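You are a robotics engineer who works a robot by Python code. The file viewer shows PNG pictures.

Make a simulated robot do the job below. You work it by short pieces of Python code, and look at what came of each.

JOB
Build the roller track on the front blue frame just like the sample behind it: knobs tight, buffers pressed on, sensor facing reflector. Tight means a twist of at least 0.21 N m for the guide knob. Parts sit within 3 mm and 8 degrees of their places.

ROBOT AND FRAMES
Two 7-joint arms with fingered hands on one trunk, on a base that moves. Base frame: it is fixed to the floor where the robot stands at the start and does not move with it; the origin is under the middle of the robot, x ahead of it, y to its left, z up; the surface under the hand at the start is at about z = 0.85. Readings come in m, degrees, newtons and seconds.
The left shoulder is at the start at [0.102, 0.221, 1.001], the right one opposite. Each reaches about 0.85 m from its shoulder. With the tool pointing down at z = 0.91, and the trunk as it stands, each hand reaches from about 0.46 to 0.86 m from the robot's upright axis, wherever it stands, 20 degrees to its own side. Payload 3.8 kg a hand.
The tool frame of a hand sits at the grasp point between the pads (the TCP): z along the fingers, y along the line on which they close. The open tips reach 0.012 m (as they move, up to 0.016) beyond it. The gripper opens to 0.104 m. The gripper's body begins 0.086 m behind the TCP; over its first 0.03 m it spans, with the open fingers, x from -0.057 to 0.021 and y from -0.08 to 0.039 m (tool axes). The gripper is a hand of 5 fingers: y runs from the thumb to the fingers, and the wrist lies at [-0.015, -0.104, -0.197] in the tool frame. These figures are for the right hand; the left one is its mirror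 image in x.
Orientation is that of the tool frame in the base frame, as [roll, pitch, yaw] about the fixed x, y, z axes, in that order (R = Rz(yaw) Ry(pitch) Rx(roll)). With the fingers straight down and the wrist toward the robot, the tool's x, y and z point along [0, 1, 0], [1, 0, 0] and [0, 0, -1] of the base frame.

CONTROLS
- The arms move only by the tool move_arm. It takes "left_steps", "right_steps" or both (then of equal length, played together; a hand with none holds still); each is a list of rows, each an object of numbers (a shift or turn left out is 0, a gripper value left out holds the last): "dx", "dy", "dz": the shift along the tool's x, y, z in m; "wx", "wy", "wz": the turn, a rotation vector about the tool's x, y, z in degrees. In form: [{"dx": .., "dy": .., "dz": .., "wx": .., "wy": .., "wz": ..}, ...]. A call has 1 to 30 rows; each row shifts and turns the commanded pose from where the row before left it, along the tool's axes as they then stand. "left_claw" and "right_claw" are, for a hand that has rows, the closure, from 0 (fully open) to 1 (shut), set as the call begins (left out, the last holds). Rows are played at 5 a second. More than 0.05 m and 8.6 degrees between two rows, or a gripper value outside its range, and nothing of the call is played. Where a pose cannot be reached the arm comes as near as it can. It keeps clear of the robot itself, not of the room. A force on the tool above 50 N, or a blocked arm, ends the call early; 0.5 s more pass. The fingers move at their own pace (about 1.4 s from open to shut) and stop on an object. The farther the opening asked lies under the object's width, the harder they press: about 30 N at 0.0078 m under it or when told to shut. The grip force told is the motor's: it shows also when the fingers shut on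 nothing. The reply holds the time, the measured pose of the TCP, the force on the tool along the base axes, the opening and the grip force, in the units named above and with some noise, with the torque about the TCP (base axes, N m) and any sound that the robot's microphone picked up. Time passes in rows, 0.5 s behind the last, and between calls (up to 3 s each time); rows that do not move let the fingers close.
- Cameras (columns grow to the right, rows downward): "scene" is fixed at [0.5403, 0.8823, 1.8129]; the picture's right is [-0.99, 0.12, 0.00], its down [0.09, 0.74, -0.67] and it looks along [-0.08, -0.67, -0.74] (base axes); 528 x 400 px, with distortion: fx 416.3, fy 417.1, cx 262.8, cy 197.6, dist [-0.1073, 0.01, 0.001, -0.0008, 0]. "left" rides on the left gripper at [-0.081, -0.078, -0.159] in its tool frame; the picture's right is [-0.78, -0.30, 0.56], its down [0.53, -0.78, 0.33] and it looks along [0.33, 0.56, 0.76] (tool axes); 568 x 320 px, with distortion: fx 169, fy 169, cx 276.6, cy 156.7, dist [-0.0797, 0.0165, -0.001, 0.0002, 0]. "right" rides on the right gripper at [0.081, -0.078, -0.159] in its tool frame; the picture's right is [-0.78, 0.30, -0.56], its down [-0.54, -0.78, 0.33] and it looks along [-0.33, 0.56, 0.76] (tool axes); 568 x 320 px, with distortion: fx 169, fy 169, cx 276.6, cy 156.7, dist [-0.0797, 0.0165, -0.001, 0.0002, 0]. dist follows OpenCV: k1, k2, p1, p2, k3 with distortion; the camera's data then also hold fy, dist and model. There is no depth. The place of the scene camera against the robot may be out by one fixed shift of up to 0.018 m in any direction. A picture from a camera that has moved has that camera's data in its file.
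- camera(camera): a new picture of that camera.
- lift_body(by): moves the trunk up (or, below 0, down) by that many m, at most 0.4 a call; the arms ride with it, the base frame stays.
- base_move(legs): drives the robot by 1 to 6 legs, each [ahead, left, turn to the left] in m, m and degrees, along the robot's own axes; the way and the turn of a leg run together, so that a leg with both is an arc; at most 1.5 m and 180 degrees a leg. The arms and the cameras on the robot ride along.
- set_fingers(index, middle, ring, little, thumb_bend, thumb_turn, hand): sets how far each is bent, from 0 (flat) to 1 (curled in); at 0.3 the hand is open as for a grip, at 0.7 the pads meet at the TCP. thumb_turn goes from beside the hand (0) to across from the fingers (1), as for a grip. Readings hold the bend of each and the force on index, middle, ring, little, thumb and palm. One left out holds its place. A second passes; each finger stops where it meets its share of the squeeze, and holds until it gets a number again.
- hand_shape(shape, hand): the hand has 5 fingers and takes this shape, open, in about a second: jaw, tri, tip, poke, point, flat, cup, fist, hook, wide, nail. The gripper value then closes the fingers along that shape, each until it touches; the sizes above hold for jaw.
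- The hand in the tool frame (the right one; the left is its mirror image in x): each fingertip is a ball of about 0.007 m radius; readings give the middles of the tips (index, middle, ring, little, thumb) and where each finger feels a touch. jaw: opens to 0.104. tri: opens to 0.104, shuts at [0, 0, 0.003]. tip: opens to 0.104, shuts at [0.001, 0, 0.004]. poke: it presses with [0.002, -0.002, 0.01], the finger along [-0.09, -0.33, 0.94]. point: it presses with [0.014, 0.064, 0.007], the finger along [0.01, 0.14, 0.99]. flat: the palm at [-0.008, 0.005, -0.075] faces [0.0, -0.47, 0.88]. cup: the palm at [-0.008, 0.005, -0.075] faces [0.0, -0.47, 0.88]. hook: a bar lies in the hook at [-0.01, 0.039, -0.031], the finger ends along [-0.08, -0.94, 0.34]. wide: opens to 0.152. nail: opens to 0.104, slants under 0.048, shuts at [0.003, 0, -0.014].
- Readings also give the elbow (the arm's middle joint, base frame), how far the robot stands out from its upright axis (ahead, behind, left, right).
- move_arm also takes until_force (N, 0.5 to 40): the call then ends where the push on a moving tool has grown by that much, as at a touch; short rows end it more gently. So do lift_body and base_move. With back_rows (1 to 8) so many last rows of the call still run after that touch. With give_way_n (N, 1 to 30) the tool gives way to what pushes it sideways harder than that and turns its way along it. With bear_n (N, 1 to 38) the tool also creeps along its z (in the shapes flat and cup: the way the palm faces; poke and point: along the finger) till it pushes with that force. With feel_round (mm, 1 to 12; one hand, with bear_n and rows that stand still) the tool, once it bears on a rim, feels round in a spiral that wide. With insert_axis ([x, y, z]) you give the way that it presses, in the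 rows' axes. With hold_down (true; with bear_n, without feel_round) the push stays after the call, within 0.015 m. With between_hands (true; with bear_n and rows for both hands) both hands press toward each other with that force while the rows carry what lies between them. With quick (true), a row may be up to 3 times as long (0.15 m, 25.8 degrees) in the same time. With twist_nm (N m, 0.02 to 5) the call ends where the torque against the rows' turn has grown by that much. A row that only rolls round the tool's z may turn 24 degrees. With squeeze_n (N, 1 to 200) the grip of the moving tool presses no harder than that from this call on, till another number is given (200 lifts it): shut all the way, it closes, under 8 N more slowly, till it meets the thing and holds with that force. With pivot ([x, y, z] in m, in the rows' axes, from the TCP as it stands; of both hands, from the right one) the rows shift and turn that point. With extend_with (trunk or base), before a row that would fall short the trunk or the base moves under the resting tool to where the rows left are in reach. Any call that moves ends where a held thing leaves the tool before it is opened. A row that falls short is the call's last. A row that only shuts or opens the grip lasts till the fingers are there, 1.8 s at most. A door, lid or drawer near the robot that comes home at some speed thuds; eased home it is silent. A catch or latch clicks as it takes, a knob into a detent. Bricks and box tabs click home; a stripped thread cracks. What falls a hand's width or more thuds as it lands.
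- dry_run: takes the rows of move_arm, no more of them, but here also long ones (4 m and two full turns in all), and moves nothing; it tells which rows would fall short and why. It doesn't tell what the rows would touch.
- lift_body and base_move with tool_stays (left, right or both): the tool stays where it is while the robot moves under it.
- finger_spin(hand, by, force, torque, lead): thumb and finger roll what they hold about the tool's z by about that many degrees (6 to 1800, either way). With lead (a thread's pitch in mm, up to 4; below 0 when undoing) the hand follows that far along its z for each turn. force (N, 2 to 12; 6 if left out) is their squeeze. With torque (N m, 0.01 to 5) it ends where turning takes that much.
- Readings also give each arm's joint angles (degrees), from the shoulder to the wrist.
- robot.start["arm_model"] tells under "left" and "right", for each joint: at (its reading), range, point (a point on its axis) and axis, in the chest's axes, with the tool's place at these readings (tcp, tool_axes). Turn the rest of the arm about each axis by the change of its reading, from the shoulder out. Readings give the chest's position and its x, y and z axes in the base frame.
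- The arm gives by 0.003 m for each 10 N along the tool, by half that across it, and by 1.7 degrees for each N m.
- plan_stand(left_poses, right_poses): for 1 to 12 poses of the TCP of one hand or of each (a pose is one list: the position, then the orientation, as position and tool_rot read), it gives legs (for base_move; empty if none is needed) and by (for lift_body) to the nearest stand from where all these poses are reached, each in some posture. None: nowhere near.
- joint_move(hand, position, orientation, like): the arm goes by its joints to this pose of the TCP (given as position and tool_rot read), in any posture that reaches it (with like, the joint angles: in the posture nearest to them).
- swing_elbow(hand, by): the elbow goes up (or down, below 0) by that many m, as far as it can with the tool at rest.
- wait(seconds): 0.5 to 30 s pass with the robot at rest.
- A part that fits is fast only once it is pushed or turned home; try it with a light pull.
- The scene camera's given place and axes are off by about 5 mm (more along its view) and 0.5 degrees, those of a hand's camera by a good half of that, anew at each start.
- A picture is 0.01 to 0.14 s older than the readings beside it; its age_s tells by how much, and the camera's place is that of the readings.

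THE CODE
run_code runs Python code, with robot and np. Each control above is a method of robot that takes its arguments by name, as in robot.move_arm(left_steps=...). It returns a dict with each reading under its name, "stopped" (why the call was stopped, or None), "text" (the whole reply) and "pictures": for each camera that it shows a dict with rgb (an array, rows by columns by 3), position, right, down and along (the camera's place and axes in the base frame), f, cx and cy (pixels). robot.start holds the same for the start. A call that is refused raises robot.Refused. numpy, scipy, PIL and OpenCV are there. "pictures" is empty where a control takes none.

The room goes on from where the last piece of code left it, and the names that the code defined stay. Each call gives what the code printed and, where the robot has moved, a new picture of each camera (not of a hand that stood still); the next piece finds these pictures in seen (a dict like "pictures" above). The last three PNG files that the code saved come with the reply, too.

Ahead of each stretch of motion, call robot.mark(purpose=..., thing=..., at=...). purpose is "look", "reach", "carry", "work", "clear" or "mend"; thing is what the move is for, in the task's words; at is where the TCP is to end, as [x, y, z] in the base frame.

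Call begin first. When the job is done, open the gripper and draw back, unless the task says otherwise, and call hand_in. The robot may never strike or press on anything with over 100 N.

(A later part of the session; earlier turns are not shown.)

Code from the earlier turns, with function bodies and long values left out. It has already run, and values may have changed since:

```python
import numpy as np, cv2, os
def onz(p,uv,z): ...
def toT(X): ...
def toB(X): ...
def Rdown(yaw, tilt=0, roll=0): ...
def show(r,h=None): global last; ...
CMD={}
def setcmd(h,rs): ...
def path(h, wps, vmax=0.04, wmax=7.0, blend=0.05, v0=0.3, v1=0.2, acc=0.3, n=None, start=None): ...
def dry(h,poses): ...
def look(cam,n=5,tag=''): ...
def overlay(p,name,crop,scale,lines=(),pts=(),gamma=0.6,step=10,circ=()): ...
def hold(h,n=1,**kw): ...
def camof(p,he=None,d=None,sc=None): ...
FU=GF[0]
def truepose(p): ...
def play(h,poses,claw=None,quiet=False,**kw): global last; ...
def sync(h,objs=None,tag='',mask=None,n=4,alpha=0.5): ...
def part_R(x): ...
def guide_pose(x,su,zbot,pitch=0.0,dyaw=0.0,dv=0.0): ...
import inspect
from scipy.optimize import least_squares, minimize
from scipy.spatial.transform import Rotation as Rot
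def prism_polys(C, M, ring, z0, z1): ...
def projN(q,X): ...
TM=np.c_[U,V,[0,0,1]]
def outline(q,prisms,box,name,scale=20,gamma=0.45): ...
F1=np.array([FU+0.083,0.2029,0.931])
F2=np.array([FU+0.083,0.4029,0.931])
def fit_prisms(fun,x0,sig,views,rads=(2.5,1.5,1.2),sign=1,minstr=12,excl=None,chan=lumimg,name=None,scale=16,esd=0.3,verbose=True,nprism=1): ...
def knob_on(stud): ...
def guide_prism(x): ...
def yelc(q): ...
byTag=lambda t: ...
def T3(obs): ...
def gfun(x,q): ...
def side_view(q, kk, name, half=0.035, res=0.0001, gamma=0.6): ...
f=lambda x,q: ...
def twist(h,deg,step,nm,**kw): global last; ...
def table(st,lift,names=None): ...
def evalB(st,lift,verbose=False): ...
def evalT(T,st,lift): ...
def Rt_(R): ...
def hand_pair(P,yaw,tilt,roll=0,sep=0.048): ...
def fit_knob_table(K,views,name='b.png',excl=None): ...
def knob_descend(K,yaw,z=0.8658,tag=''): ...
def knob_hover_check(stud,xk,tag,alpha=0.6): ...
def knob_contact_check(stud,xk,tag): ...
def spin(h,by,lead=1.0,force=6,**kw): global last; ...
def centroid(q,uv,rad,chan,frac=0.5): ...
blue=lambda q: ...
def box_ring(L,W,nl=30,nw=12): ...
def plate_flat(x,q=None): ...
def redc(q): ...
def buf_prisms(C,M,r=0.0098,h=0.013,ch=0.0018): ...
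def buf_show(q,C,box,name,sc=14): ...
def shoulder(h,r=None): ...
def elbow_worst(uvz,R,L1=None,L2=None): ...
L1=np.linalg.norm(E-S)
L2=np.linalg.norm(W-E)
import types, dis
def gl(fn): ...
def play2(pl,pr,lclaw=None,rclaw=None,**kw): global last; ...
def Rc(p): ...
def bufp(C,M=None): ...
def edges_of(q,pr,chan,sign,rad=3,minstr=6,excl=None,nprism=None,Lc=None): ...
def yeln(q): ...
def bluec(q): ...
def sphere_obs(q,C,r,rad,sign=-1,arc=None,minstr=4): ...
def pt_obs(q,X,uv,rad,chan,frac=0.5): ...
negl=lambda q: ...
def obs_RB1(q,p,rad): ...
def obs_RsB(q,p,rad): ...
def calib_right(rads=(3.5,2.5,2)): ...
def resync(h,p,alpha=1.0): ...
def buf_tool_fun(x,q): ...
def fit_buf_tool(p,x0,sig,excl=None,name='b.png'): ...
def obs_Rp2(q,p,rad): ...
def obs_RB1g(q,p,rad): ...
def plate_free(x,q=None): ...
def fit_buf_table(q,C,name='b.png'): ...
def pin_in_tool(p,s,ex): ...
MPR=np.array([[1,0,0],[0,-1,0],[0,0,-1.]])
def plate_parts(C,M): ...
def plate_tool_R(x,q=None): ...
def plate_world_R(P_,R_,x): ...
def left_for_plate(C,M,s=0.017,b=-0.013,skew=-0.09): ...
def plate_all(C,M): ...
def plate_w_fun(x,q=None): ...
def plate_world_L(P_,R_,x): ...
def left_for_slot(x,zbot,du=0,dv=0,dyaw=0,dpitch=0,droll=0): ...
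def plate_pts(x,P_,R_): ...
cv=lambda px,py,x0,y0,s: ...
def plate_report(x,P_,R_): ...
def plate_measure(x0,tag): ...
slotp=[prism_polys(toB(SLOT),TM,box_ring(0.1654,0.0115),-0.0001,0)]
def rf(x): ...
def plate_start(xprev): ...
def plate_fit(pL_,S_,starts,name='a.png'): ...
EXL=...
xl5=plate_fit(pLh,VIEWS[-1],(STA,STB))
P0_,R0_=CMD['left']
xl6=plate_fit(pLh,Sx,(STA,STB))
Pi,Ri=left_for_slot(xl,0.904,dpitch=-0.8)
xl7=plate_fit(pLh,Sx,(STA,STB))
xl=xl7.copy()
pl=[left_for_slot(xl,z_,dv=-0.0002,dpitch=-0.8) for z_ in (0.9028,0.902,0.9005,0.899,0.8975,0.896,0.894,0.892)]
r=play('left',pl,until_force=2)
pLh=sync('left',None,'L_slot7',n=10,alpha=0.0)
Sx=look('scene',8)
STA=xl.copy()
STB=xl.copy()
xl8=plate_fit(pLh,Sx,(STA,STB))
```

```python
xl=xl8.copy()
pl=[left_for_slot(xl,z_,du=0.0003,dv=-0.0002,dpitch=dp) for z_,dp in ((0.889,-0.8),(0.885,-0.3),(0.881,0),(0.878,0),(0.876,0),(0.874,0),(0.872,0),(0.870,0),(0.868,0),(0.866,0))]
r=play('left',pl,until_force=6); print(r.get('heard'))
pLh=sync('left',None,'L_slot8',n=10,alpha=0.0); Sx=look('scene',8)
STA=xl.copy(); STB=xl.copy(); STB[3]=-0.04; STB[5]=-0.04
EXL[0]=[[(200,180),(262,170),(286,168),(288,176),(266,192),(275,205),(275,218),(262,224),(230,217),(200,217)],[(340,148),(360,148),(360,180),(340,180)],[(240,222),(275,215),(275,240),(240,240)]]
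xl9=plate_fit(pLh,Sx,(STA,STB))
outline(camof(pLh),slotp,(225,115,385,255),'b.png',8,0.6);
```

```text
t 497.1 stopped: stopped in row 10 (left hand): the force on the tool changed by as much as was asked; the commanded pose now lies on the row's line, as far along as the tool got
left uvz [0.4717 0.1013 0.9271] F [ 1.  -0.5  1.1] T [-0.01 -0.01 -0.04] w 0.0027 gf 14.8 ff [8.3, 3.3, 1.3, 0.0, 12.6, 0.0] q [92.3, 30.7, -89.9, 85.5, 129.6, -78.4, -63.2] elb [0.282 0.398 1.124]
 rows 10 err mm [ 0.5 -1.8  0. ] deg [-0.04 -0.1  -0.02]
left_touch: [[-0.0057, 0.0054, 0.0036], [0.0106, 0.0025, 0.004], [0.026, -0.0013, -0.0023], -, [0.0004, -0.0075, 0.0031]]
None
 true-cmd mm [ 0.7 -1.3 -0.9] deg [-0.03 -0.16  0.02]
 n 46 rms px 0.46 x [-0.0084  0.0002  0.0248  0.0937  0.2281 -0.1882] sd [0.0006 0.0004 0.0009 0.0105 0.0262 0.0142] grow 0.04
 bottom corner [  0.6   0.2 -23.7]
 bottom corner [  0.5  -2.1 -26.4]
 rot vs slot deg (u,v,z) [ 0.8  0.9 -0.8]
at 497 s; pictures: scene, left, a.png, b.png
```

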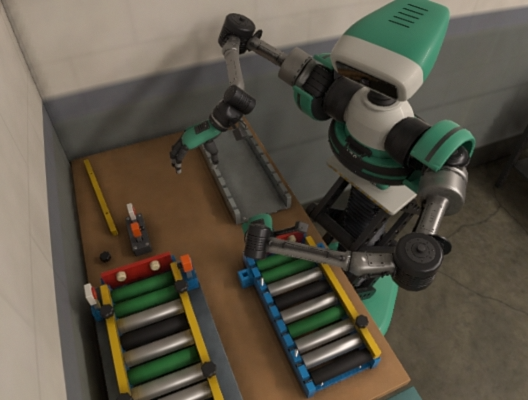

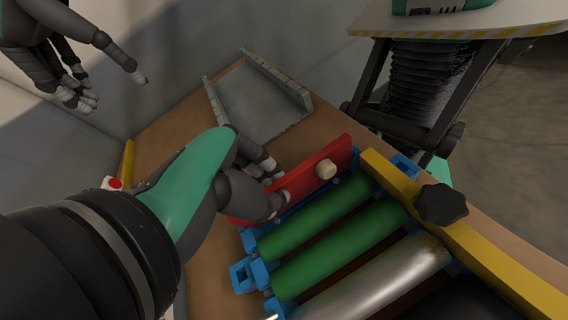

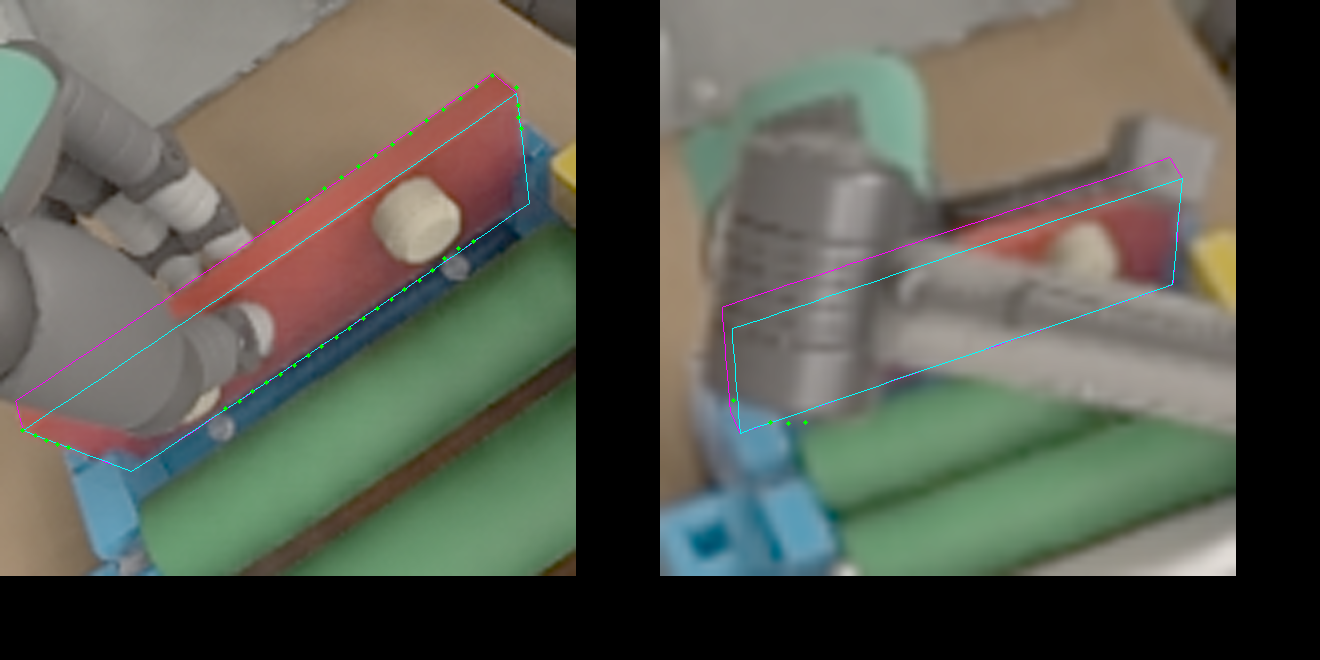

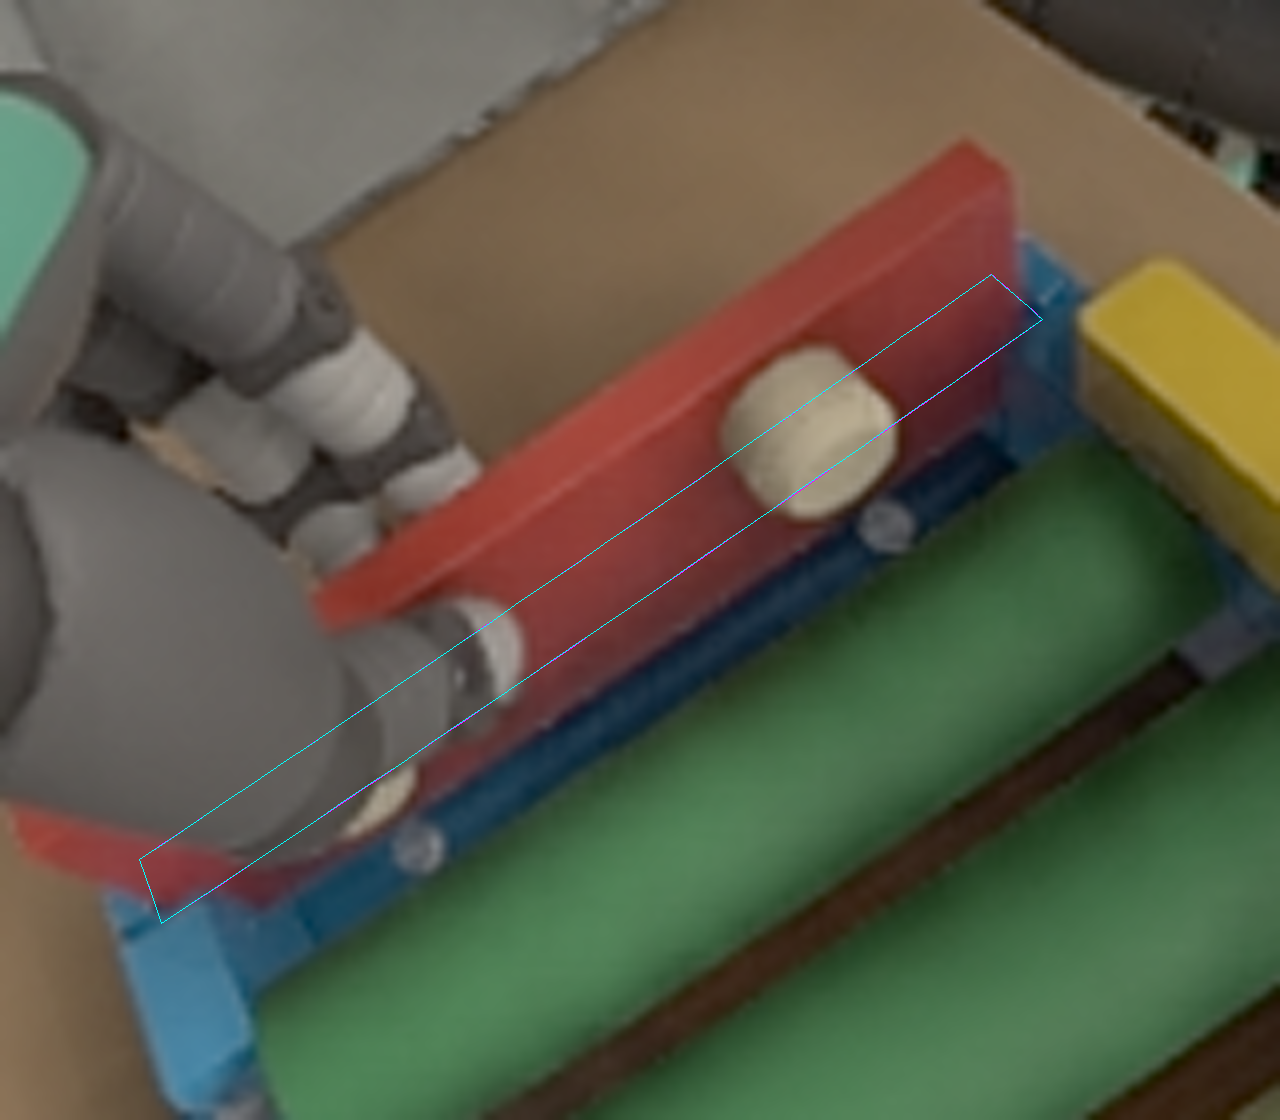

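```python
qa_=camof(byTag('L_slot2')); qb_=camof(byTag('L_slot4')); qc_=camof(byTag('standB')); qd_=camof(byTag('kBh'))
overlay(qa_,'a.png',(320,0,568,200),5,gamma=0.5,step=20)
overlay(qb_,'b.png',(320,0,568,200),5,gamma=0.5,step=20)
overlay(camof(byTag('L_ho')) ,'c.png',(400,170,568,320),6,gamma=0.5,step=20)
```

```text
at 497 s; pictures: a.png, b.png, c.png
```

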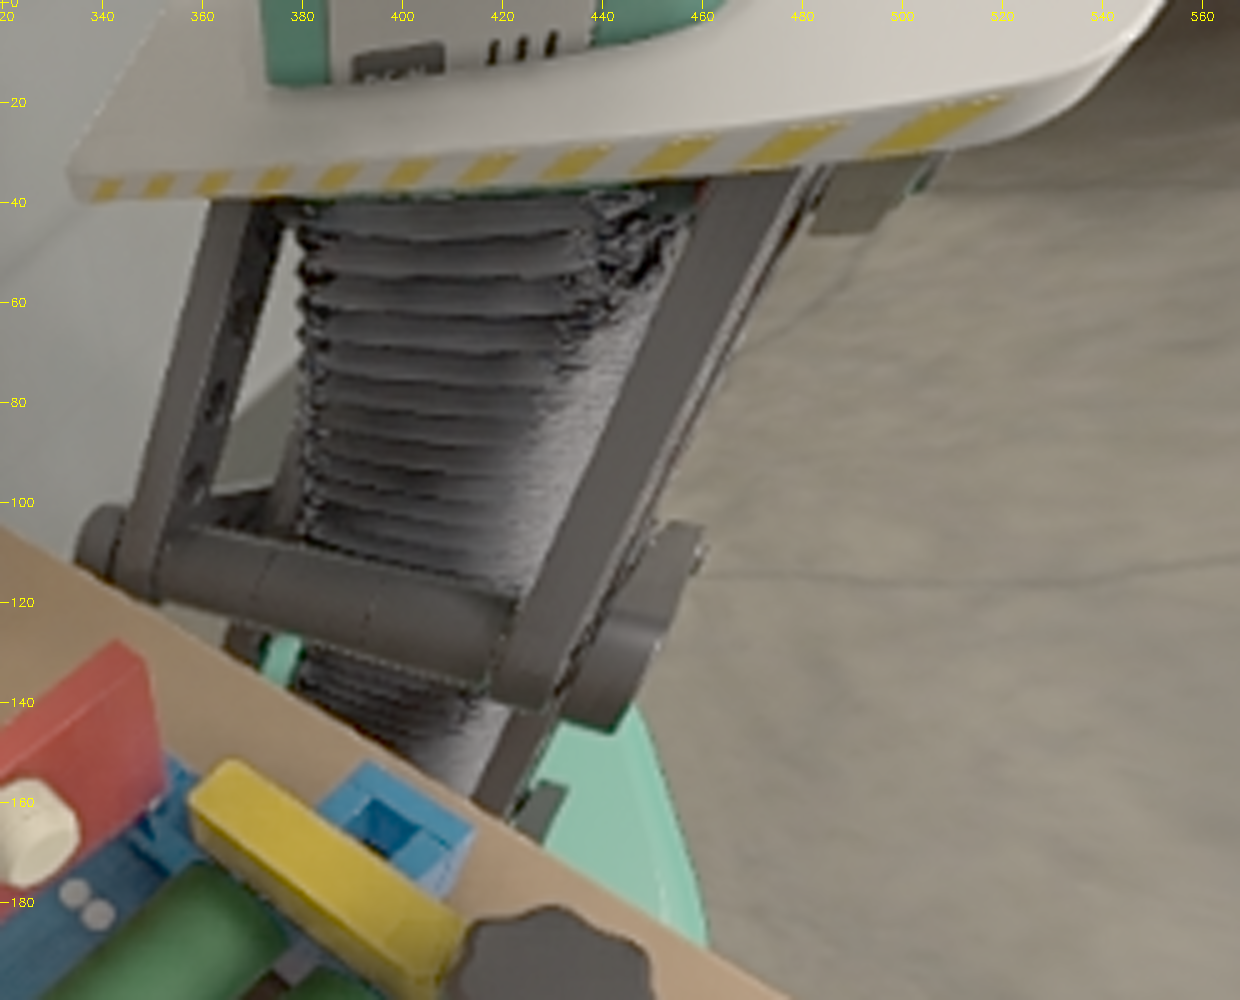

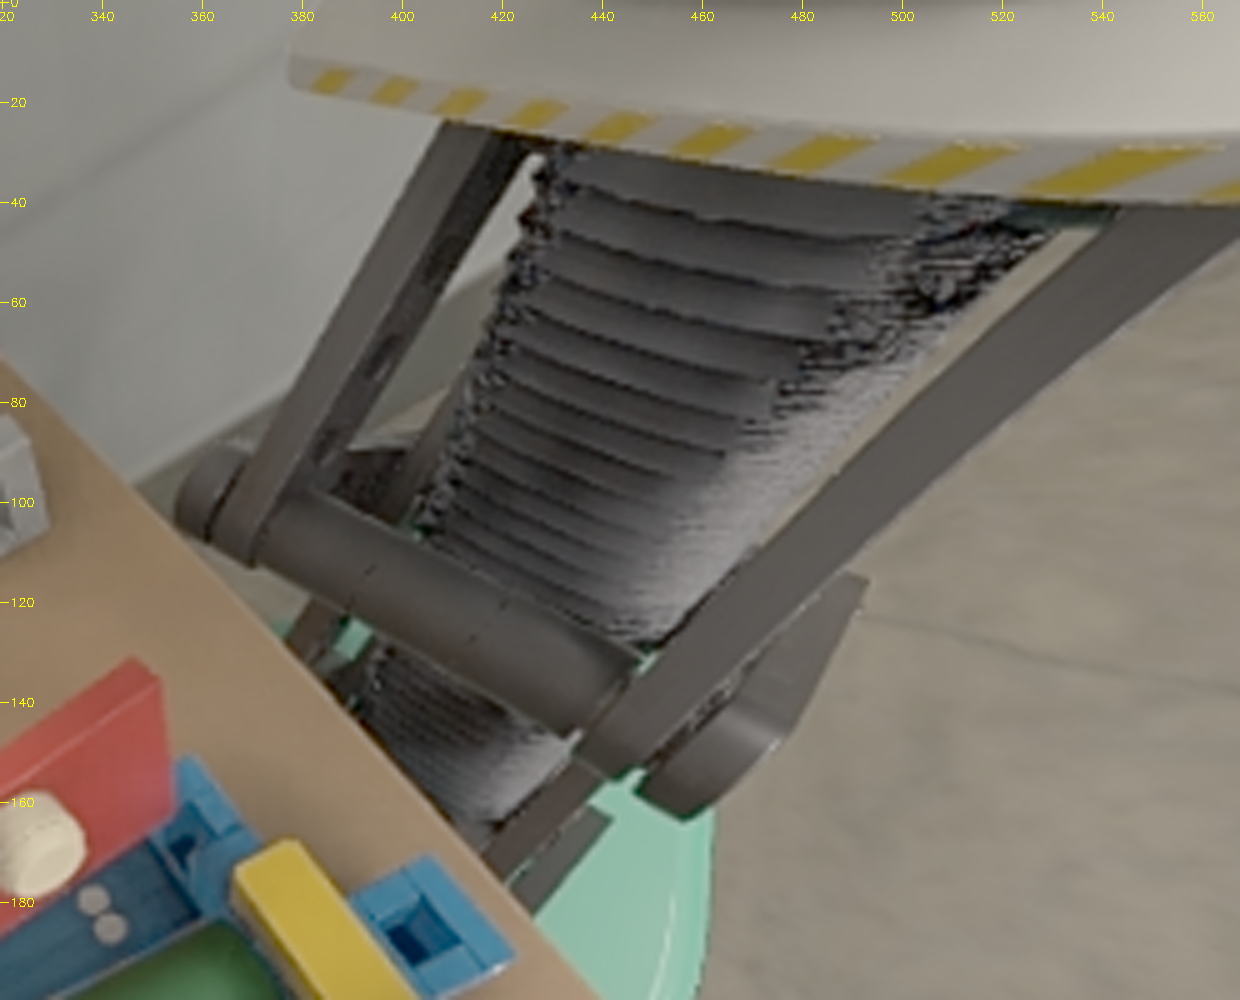

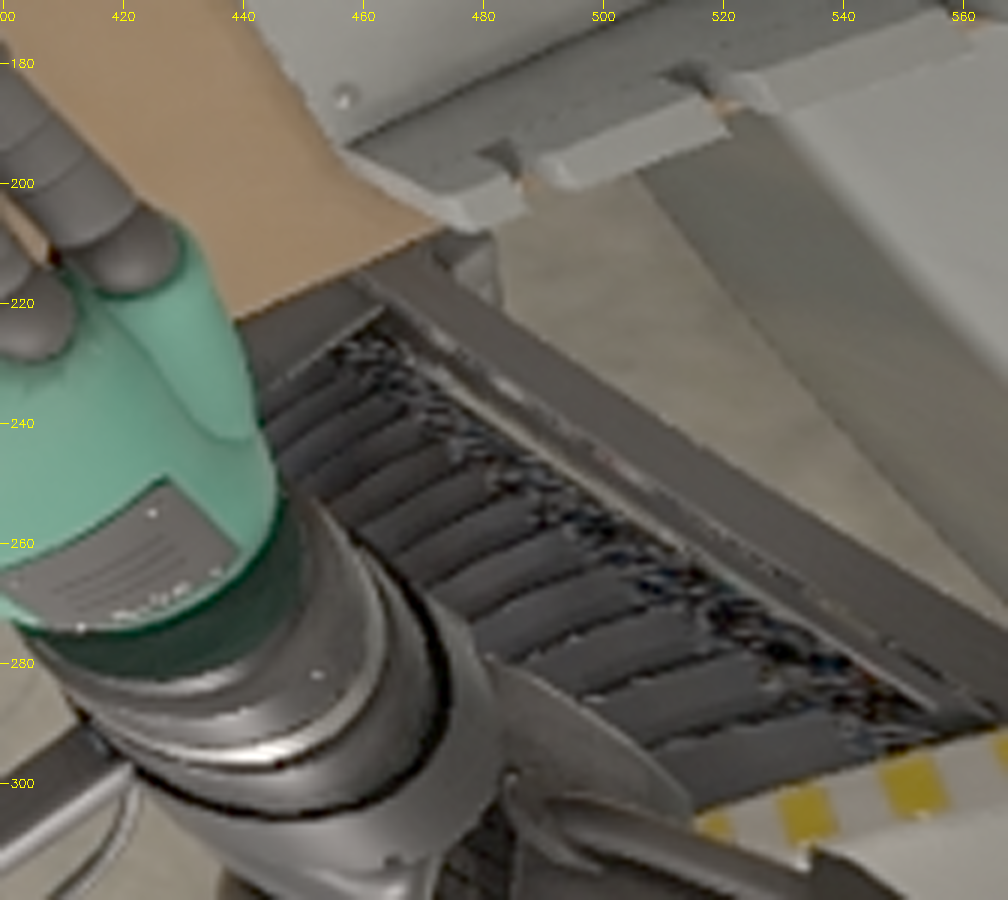

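```python
hd=np.radians(15.2); ex_=np.array([np.cos(hd),np.sin(hd),0]); ey_=np.array([-ex_[1],ex_[0],0]); o_=np.array([0.0728,-0.019,0])
for nm,q_,a_,b_,g in [('platform',qa_,(334,34),(540,17),[0.1,0.13,0.95]),('bar',qa_,(339,109),(443,137),[0.17,0.1,0.7]),('bar',qb_,(360,99),(462,153),[0.17,0.1,0.7])]:
    fr=lambda x: np.r_[projN(q_,toB(o_+x[0]*ex_-x[1]*ey_+[0,0,x[2]]))[0]-a_,projN(q_,toB(o_+x[0]*ex_+x[1]*ey_+[0,0,x[2]]))[0]-b_]
    s=least_squares(fr,g); print(nm,s.x.round(3),s.fun.round(1),'right end u',round(float((o_+s.x[0]*ex_-s.x[1]*ey_)[0]),3))
```

```text
platform [0.048 0.147 0.897] [ 0.2  2.3 -0.2 -1.1] right end u 0.158
bar [0.129 0.125 0.728] [-0.3  1.1  0.2 -0.8] right end u 0.23
bar [0.13  0.123 0.73 ] [ 0.3 -0.6 -0.2  0.4] right end u 0.231
at 497 s; pictures: none, as the robot has not moved
```

```python
robot.mark(purpose='clear',thing='stop plate',at=[float(a) for a in toB(np.array([0.36,0.46,1.18]))])
r=hold('left',1,claw=0.72)
tl=toT(CMD['left'][0])
wl=[(tl+[0,0,0.06],None),((0.43,0.25,1.10),Rdown(-60)),((0.36,0.46,1.18),Rdown(-25))]
wr=[((0.80,-0.29,1.10),Rdown(-2))]
pl=path('left',wl,blend=0.04,v0=0.25,v1=0.3); pr=path('right',wr,n=len(pl),v1=0.3)
dl=dry('left',pl); dr=dry('right',pr); print(len(pl),dl[:150],'|',dr[:150])
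if dl.startswith('every') and dr.startswith('every'):
    G2c=np.array([0.8895,-0.3197,0.8495])
    robot.mark(purpose='reach',thing='guide rail 2',at=[float(a) for a in toB(G2c+[0,0,0.02])])
    r=play2(pl,pr,rclaw=0.66)
    r=robot.lift_body(by=-0.12); last=r; show(r,'left'); show(r,'right'); print(r['trunk travel left (down, up)'],toT(shoulder('right')))
    setcmd('left',[r]); setcmd('right',[r])
    pRh=sync('right',None,'R_g2a',n=8,alpha=1.0); pLh=sync('left',None,'L_wait2',n=8,alpha=1.0); Sx=look('scene',10,'S_plate')
    for yw in (0,4,8,13):
        print(yw,dry('right',path('right',[(G2c+[0,0,0.07],Rdown(yw)),(G2c+[0,0,0.02],Rdown(yw))]))[:260])
```

```text
t 499.3 stopped: None
left uvz [0.4709 0.1034 0.9243] F [-0.4 -0.1  0.3] T [-0.01 -0.01 -0.03] w 0.0271 gf 0.0 ff [0.0, 0.0, 0.1, 0.0, 0.0, 0.0] q [92.1, 30.7, -90.0, 85.4, 129.5, -78.4, -63.3] elb [0.282 0.397 1.122]
 rows 1 err mm [-0.3  0.3 -2.8] deg [-0.02 -0.01  0.08]
left_mean force: [0.33, -0.07, 0.34] |right_mean force: [-0.1, -0.2, 0.05]
17 every row is in reach
left fingertips at the last pose, as now bent (base frame): [[0.247, 0.529, 1.174], [0.249, 0.545, 1.174], [0.252, 0.561, 1.178] | every row is in reach
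right fingertips at the last pose, as now bent (base frame): [[0.892, -0.052, 1.096], [0.896, -0.068, 1.096], [0.901, -0.084, 1.
t 503.1 stopped: None
left uvz [0.3609 0.4598 1.1757] F [-0.7 -0.2 -0.8] T [0.   0.01 0.  ] w 0.0271 gf 0.2 ff [0.0, 0.0, 0.1, 0.0, 0.0, 0.0] q [118.9, 88.7, -72.8, 102.4, 114.0, -92.1, -18.1] elb [0.009 0.497 1.171]
t 503.1 stopped: None
right uvz [ 0.8014 -0.2899  1.0999] F [ 0.3 -0.5  0.6] T [-0.01 -0.04  0.01] w 0.0349 gf 0.0 ff [0.1, 0.0, 0.0, 0.0, 0.0, 0.0] q [131.2, 57.7, -116.1, 68.0, -91.0, 65.4, -153.0] elb [ 0.387 -0.401  1.237]
t 505.4 stopped: None
left uvz [0.3587 0.4593 1.058 ] F [-0.1 -0.8 -0.3] T [0.01 0.03 0.03] w 0.0271 gf 0.0 ff [0.1, 0.1, 0.0, 0.0, 0.1, 0.0] q [94.8, 95.6, -34.5, 107.4, 119.6, -94.8, -16.6] elb [0.025 0.504 1.042]
t 505.4 stopped: None
right uvz [ 0.8003 -0.289   0.9807] F [-1.1  0.7  0.2] T [-0.02 -0.01  0.  ] w 0.0349 gf 0.1 ff [0.1, 0.1, 0.1, 0.1, 0.0, 0.0] q [113.5, 67.4, -69.8, 80.8, -109.8, 82.7, -152.3] elb [ 0.423 -0.417  1.04 ]
[-0.108, 0.349] [ 0.2205 -0.2049  1.0146]
 true-cmd mm [ 0.5 -0.5 -0.4] deg [-0.06 -0.04  0.09]
 true-cmd mm [0.3 0.6 0.2] deg [-0.01  0.01  0.03]
0 every row is in reach
right fingertips at the last pose, as now bent (base frame): [[0.965, -0.062, 0.865], [0.969, -0.079, 0.865], [0.974, -0.094, 0.869], [0.979, -0.108, 0.881], [0.918, -0.081, 0.866]]
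4 every row is in reach
right fingertips at the last pose, as now bent (base frame): [[0.964, -0.061, 0.865], [0.97, -0.077, 0.865], [0.975, -0.092, 0.869], [0.982, -0.105, 0.881], [0.919, -0.083, 0.866]]
8 right hand would fall short: row 4, 5 (row 4: joint 7 at its end (1 is at the shoulder); short by 0.011 m and 1.0 degrees; another posture of the arm reaches the last pose; with extend_with the robot looks for a place from which the rows are in reach)
right fi
13 right hand would fall short: row 4, 5 (row 4: joint 7 at its end (1 is at the shoulder); short by 0.029 m and 5.0 degrees; another posture of the arm reaches the last pose; with extend_with the robot looks for a place from which the rows are in reach)
right fi
at 505 s; pictures: scene, right, left
```

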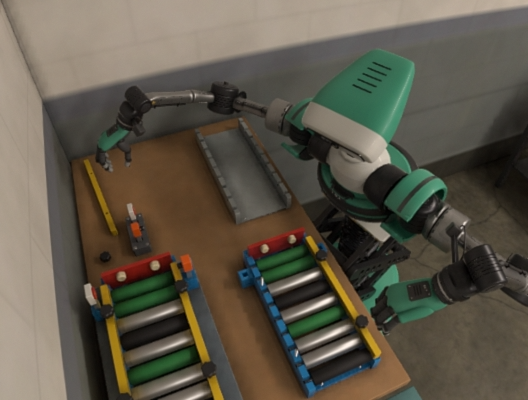

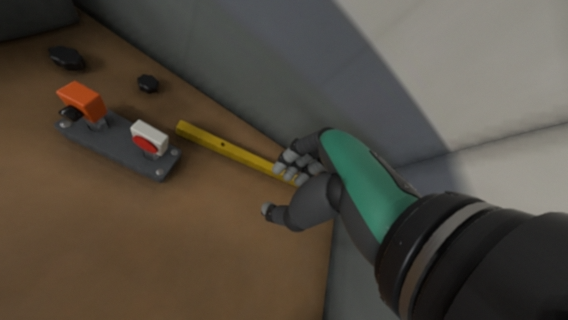

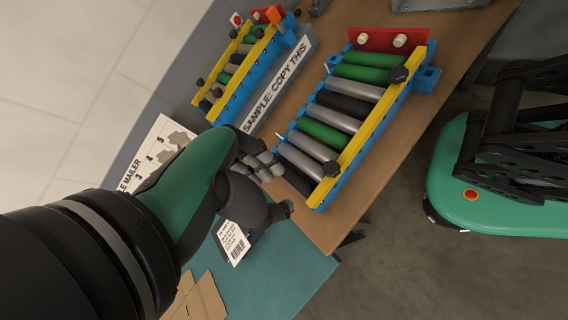

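```python
qR=camof(pRh)
def g2_fun(x,q=None): return [prism_polys(toB(np.array([x[0],x[1],0.8495])),TM@Rot.from_rotvec([0,0,x[2]]).as_matrix(),box_ring(0.0148,0.354,6,40),0,0.0224)]
xg2t=fit_prisms(g2_fun,[0.8895,-0.3197,0.1227],[0.003,0.003,0.01],[qR],sign=-1,chan=yeln,minstr=6,excl={0:[[(270,150),(400,100),(400,260),(270,230)]]},rads=(3,2),esd=0.5,name='a.png')
print('wall foot',[np.round(toT(np.ravel(onz(qR,uv,0.8495))),3) for uv in [(85,15),(150,60),(230,115),(277,145)]])
overlay(qR,'b.png',(40,0,300,200),5,gamma=0.6,step=20)
```

```text
 n 44 rms px 0.25 x [ 0.8892 -0.3176  0.1233] sd [0.0005 0.0006 0.0048] grow 1.32
wall foot [array([0.963, 0.082, 0.85 ]), array([ 0.96 , -0.029,  0.85 ]), array([ 0.956, -0.203,  0.85 ]), array([ 0.96 , -0.325,  0.85 ])]
at 505 s; pictures: a.png, b.png
```

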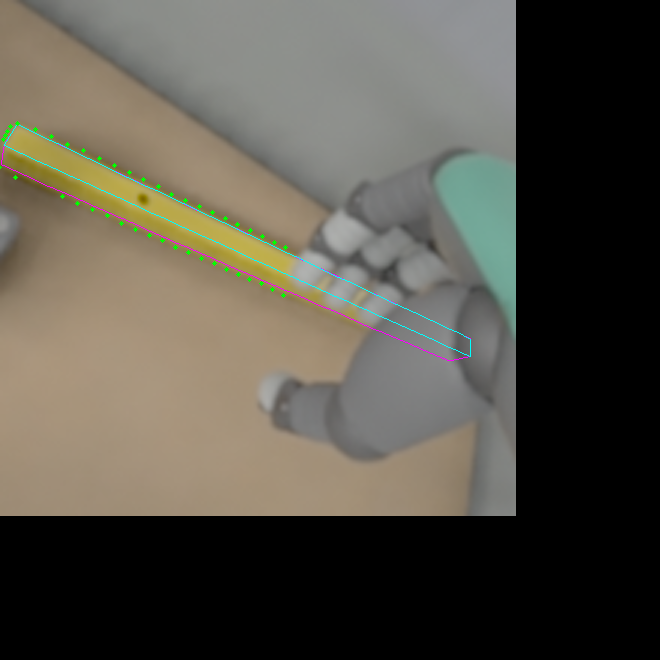

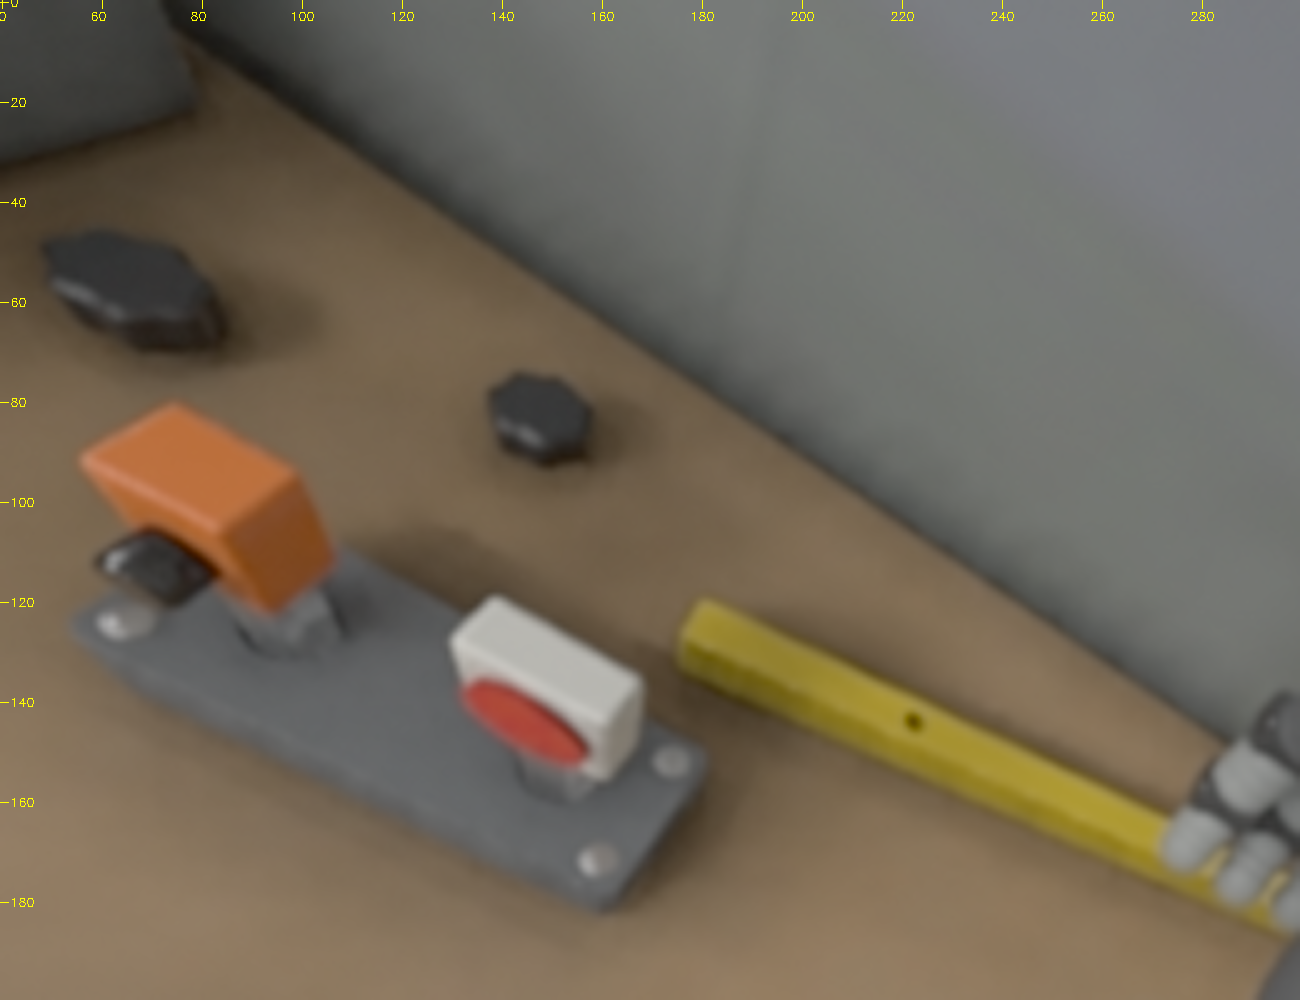

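```python
print('table back edge',[np.round(toT(np.ravel(onz(qR,uv,0.8495)))[:2],3).tolist() for uv in [(100,23.5),(140,52),(180,78),(220,103),(260,129.5),(280,143)]])
G2c=np.array([0.8893,-0.3195,0.8495]); Rg=Rdown(3)
Pg=G2c+[0,0,0.0203]-toT(Rg@np.array([0,-0.0015,0]))
ps=path('right',[(Pg+[-0.012,0.004,0.06],Rg),(Pg+[0,0,0.03],Rg),(Pg+[0,0,0.012],Rg)],blend=0.025,vmax=0.03,v1=0.3)
print(len(ps),dry('right',ps+[(toB(Pg),Rg)])[:100])
r=play('right',ps)
pRh=sync('right',None,'R_g2b',n=8,alpha=0.6); qR=camof(pRh)
outline(qR,g2_fun([G2c[0],G2c[1],0.1227]),(120,70,340,240),'a.png',5,0.6);
```

```text
table back edge [[0.966, 0.062], [0.963, -0.009], [0.964, -0.087], [0.968, -0.173], [0.97, -0.274], [0.97, -0.331]]
8 every row is in reach
right fingertips at the last pose, as now bent (base frame): [[0.965, -0.061, 
t 507.7 stopped: None
right uvz [ 0.8908 -0.3195  0.8796] F [ 0.9 -0.  -0.1] T [-0.04 -0.01  0.04] w 0.0349 gf 0.1 ff [0.0, 0.0, 0.0, 0.0, 0.1, 0.0] q [105.1, 54.7, -70.8, 51.4, -107.1, 65.5, -171.9] elb [ 0.464 -0.369  1.011]
 rows 8 err mm [-0.  -0.1 -2.2] deg [-0.09 -0.1  -0.2 ]
 true-cmd mm [ 0.8 -0.3 -2.2] deg [-0.12 -0.08 -0.21]
at 508 s; pictures: scene, right, a.png
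```

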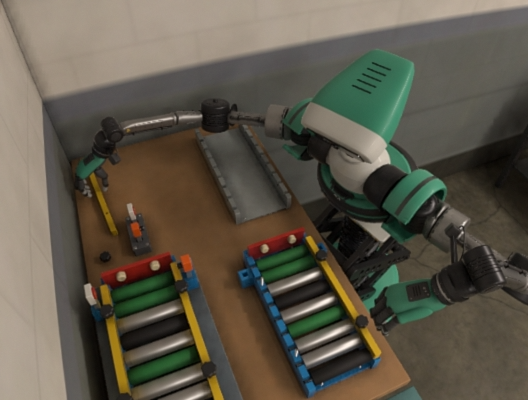

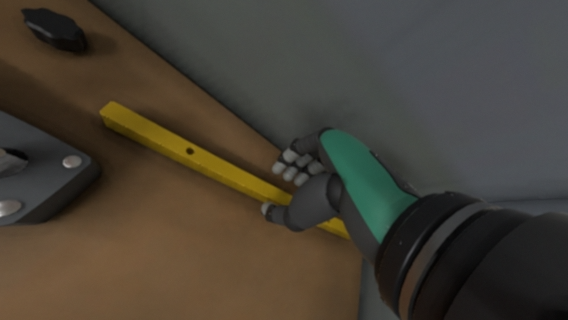

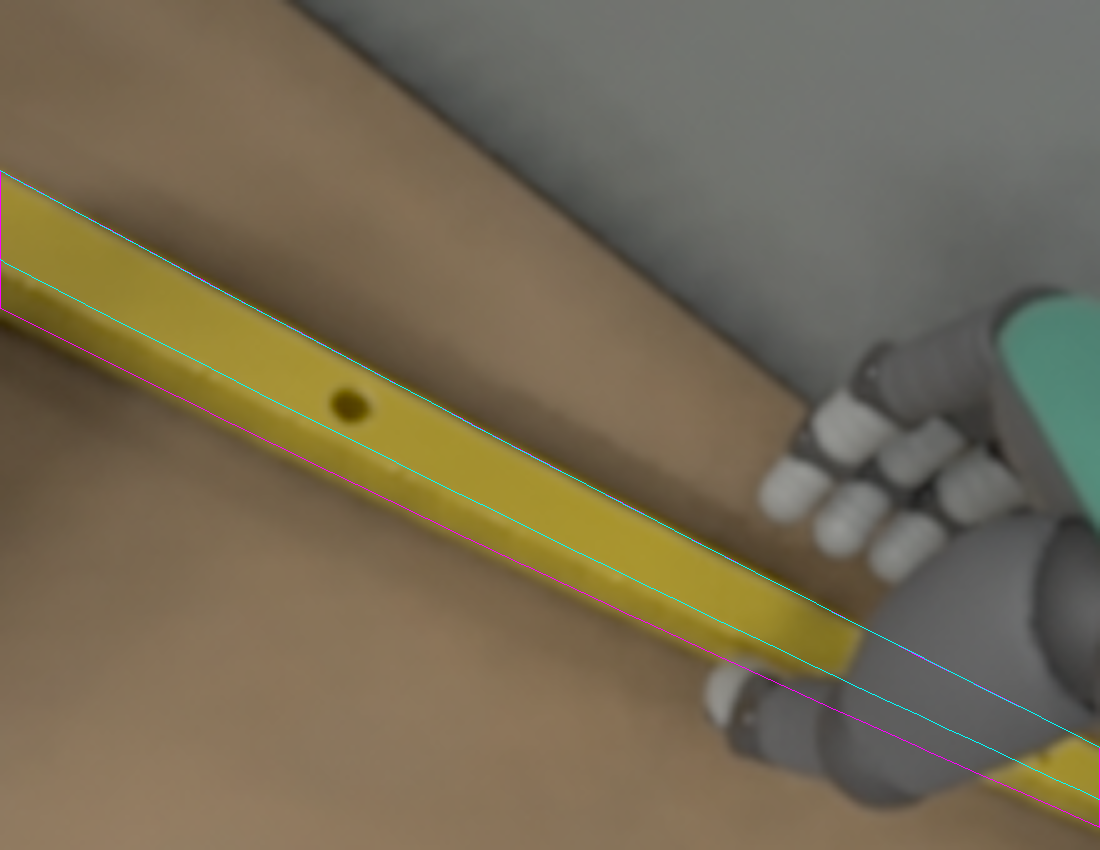

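```python
Rg=Rdown(2.5); Pg=Pg+[-0.0012,0,0]
r=play('right',[(toB(Pg+[0,0,dz]),Rg) for dz in (0.005,0.0015,0.0)],until_force=4)
r=hold('right',2,claw=1.0,squeeze_n=22); print(r['right_fingertips'])
robot.mark(purpose='carry',thing='guide rail 2',at=[float(a) for a in toB(np.array([0.5397,0.3029,0.92]))])
t0=toT(CMD['right'][0])
ps=path('right',[(t0+[-0.002,0,0.03],None),(t0+[-0.012,0,0.09],Rdown(2))],vmax=0.02,blend=0.02,v0=0.25,v1=0.6)
print(dry('right',ps)[:80])
r=play('right',ps); print(r['right_fingertips'])
pRh=sync('right',None,'R_g2c',n=8,alpha=0.0); Sx=look('scene',8); qR=camof(pRh); PtR,RtR=truepose(pRh)
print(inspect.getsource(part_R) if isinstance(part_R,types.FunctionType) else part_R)
def guide_held(P_,R_,x):
    M=R_@Rot.from_rotvec(x[3:6]).as_matrix()@MPR   # a along tool x, n up
    return [prism_polys(P_+R_@np.array(x[:3]),M,box_ring(0.354,0.0148,60,6),-0.0112,0.0112)]
outline(qR,guide_held(PtR,RtR,[0,-0.001,0.009,0,0,0.08]),(80,60,380,270),'a.png',4,0.6);
```

```text
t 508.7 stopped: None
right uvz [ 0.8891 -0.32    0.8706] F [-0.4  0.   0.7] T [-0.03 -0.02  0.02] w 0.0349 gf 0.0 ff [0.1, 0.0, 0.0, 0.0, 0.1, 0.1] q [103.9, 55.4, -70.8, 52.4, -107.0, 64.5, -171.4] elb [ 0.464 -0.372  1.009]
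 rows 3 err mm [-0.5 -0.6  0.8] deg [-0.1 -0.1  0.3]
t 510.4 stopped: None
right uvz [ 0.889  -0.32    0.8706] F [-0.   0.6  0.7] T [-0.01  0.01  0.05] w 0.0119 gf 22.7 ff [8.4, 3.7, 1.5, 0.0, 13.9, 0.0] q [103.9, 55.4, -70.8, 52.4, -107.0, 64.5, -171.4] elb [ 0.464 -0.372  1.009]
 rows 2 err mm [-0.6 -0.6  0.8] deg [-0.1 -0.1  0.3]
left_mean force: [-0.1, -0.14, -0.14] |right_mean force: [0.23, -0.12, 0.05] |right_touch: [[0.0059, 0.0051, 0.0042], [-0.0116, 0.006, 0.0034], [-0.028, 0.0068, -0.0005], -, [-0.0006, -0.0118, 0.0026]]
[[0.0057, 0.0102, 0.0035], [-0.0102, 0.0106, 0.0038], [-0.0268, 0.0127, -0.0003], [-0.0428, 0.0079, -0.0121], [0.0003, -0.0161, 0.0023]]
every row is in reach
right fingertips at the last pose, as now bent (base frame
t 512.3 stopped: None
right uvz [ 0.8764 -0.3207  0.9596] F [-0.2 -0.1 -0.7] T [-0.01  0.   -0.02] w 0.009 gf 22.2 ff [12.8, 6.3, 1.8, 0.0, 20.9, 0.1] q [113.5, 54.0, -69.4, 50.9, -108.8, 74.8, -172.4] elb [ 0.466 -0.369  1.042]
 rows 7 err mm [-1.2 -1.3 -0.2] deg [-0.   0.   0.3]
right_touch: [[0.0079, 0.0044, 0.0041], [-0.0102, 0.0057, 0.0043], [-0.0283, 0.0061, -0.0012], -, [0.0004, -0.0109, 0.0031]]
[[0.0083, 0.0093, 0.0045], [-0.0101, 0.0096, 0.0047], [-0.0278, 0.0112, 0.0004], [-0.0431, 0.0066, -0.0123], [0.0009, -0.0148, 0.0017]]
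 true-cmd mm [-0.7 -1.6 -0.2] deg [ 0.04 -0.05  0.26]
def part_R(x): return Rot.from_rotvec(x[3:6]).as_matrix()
at 512 s; pictures: scene, right, a.png
```

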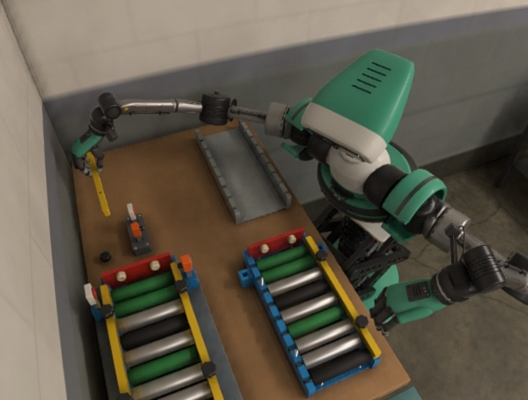

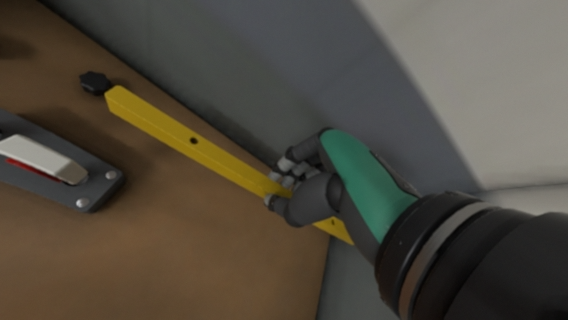

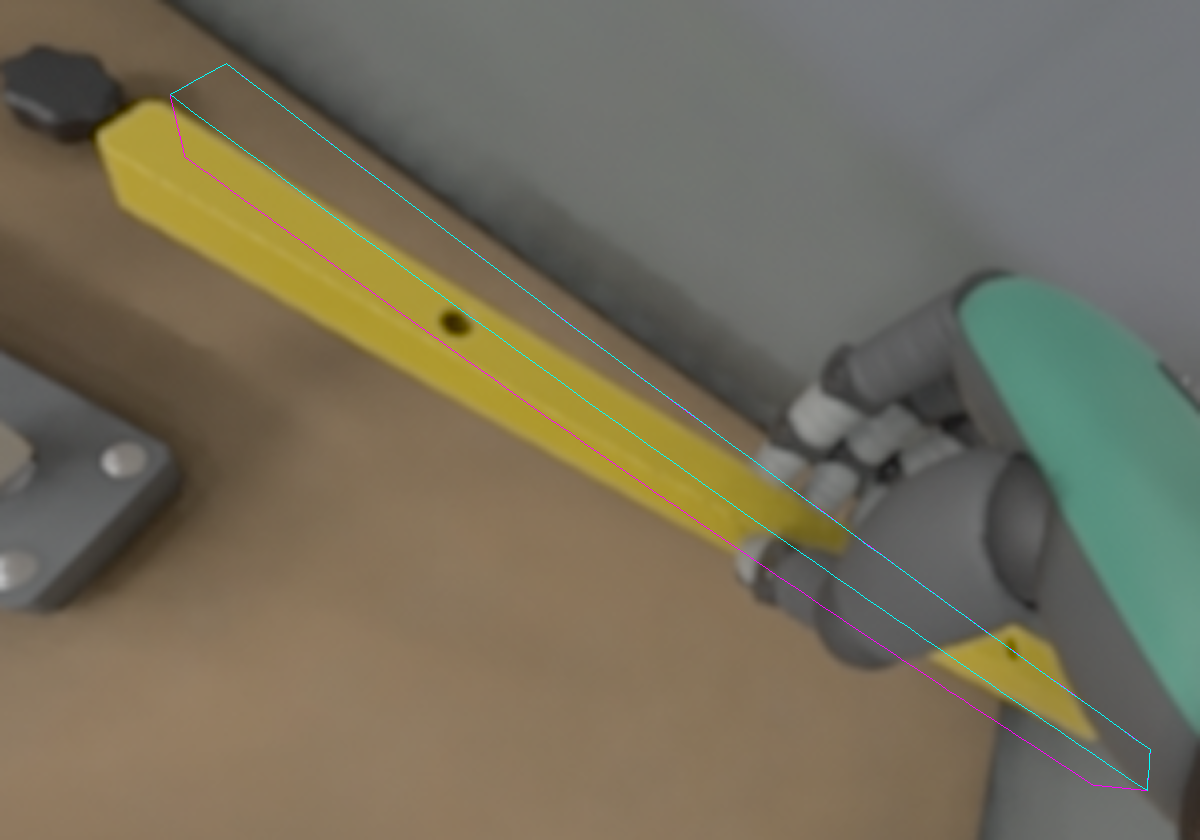

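```python
HR=[[(268,160),(290,150),(400,100),(430,300),(352,250),(343,215),(312,222),(285,226),(262,205),(264,192),(292,196),(280,186)]]
def fit_guide_R(p,S_,x0,holes0=None,name='a.png',sx=None):
    q=camof(p); P_,R_=truepose(p); qs_=camof(S_) if S_ is not None else None; x=np.array(x0,float); x0=x.copy()
    sig=np.array([.002,.002,.0015,.04,.04,.06])
    hp=lambda x: P_+(np.array(x[:3])+np.array([[s_*0.1,0,-0.0112] for s_ in (1,-1)])@Rot.from_rotvec(x[3:6]).as_matrix().T)@R_.T
    h0=projN(q,hp(x)) if holes0 is None else holes0
    hs=[centroid(q,h0[0],5,negl),centroid(q,h0[1],3,negl,0.6)]
    for rad in (4,2.5,2):
        O=[]
        for qq,ex in ((q,HR),(qs_,sx)):
            if qq is None: continue
            o=edges_of(qq,guide_held(P_,R_,x),lambda q:(q['f32'][...,0]+q['f32'][...,1])/2-q['f32'][...,2],-1,rad,6,excl=ex)
            M=R_@Rot.from_rotvec(x[3:6]).as_matrix(); C=P_+R_@x[:3]
            if o: O.append((qq,np.array([M.T@(a[0]-C) for a in o]),np.array([a[1] for a in o]),np.array([a[2] for a in o])))
        def rf(z):
            x=z[:6]; M=R_@Rot.from_rotvec(x[3:6]).as_matrix(); C=P_+R_@x[:3]; out=[(x-x0)/sig,z[6:]/0.5,((projN(q,hp(x))-hs)/0.25).ravel()]
            for k,(qq,Xl,e,n) in enumerate(O): out.append((np.sum((projN(qq,C+Xl@M.T)-e)*n,1)+z[6+k])/0.9)
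            return np.concatenate(out)
        s=least_squares(rf,np.r_[x,0,0],loss='soft_l1',x_scale=[1e-3]*3+[1e-2]*3+[0.3]*2); x=s.x[:6]
    print('x',x.round(4),'grow',s.x[6:].round(2),'holes res',(projN(q,hp(x))-hs).round(2).tolist(),[len(o[1]) for o in O])
    M=R_@Rot.from_rotvec(x[3:6]).as_matrix(); C=P_+R_@x[:3]
    hb=np.array([toT(C+M@np.array([s_*0.1,0,0.0112])) for s_ in (-1,1)])
    print(' hole bottoms - stud tops mm',((hb-[F1,F2])*1000).round(1).tolist(),'roll',round(float(np.degrees(-toT(M[:,2])[0])),2))
    outline(q,guide_held(P_,R_,x),(80,60,380,270),name,4,0.6)
    return x
xgR=fit_guide_R(pRh,Sx,[0,-0.002,0.0095,0,0,-0.04],holes0=[(193.4,140.3),(332.6,222)],sx=[[(60,120),(125,120),(105,170),(60,170)]])
F1=np.array([0.5396,0.2025,0.931]); F2=np.array([0.5398,0.4025,0.931])
Pi,Ri=guide_pose(xgR,FU+0.083,0.940,dv=-0.0004)
t0=toT(CMD['right'][0])
wr=[(t0+[-0.02,0,0.045],Rdown(1)),((0.68,-0.215,1.012),Rdown(0)),((0.575,0.0,0.995),Ri),(toT(Pi)+[0.003,-0.012,0.018],Ri),(toT(Pi),Ri)]
ps=path('right',wr,blend=0.05,v0=0.4,v1=0.15,vmax=0.042)
print(len(ps),dry('right',ps+[guide_pose(xgR,FU+0.083,0.899)])[:300])
for P_,R_ in ps[::2]: print(np.round(toT(P_),3),'end',np.round(toT(P_+R_@np.array([0.177,-0.009,0.021])),3),elbow_worst(toT(P_),R_,L1,L2))
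```

```text
x [ 0.0013 -0.001   0.0116 -0.0099  0.012  -0.0206] grow [0.57 0.21] holes res [[0.09, -0.3], [-0.01, -0.19]] [85, 72]
 hole bottoms - stud tops mm [[342.2, -622.4, 4.6], [330.2, -622.8, 7.1]] roll -0.58
22 every row is in reach
right fingertips at the last pose, as now bent (base frame): [[0.447, 0.442, 0.917], [0.452, 0.424, 0.917], [0.458, 0.408, 0.921], [0.458, 0.392, 0.934], [0.426, 0.429, 0.919]]
[ 0.871 -0.319  0.975] end [ 0.857 -0.143  0.954] (-0.375, 0.584)
[ 0.82  -0.297  1.006] end [ 0.808 -0.12   0.985] (-0.408, 0.541)
[ 0.749 -0.256  1.009] end [ 0.739 -0.079  0.988] (-0.438, 0.47)
[ 0.684 -0.208  1.011] end [ 0.675 -0.031  0.99 ] (-0.448, 0.407)
[ 0.642 -0.138  1.006] end [0.635 0.039 0.984] (-0.429, 0.373)
[ 0.607 -0.065  1.   ] end [0.6   0.112 0.978] (-0.388, 0.36)
[0.577 0.011 0.995] end [0.571 0.188 0.972] (-0.326, 0.371)
[0.565 0.091 0.991] end [0.56  0.268 0.967] (-0.247, 0.413)
[0.556 0.172 0.987] end [0.551 0.349 0.963] (-0.166, 0.467)
[0.548 0.254 0.982] end [0.542 0.43  0.959] (-0.085, 0.528)
[0.542 0.298 0.968] end [0.536 0.475 0.945] (-0.04, 0.559)
at 512 s; pictures: scene, a.png
```

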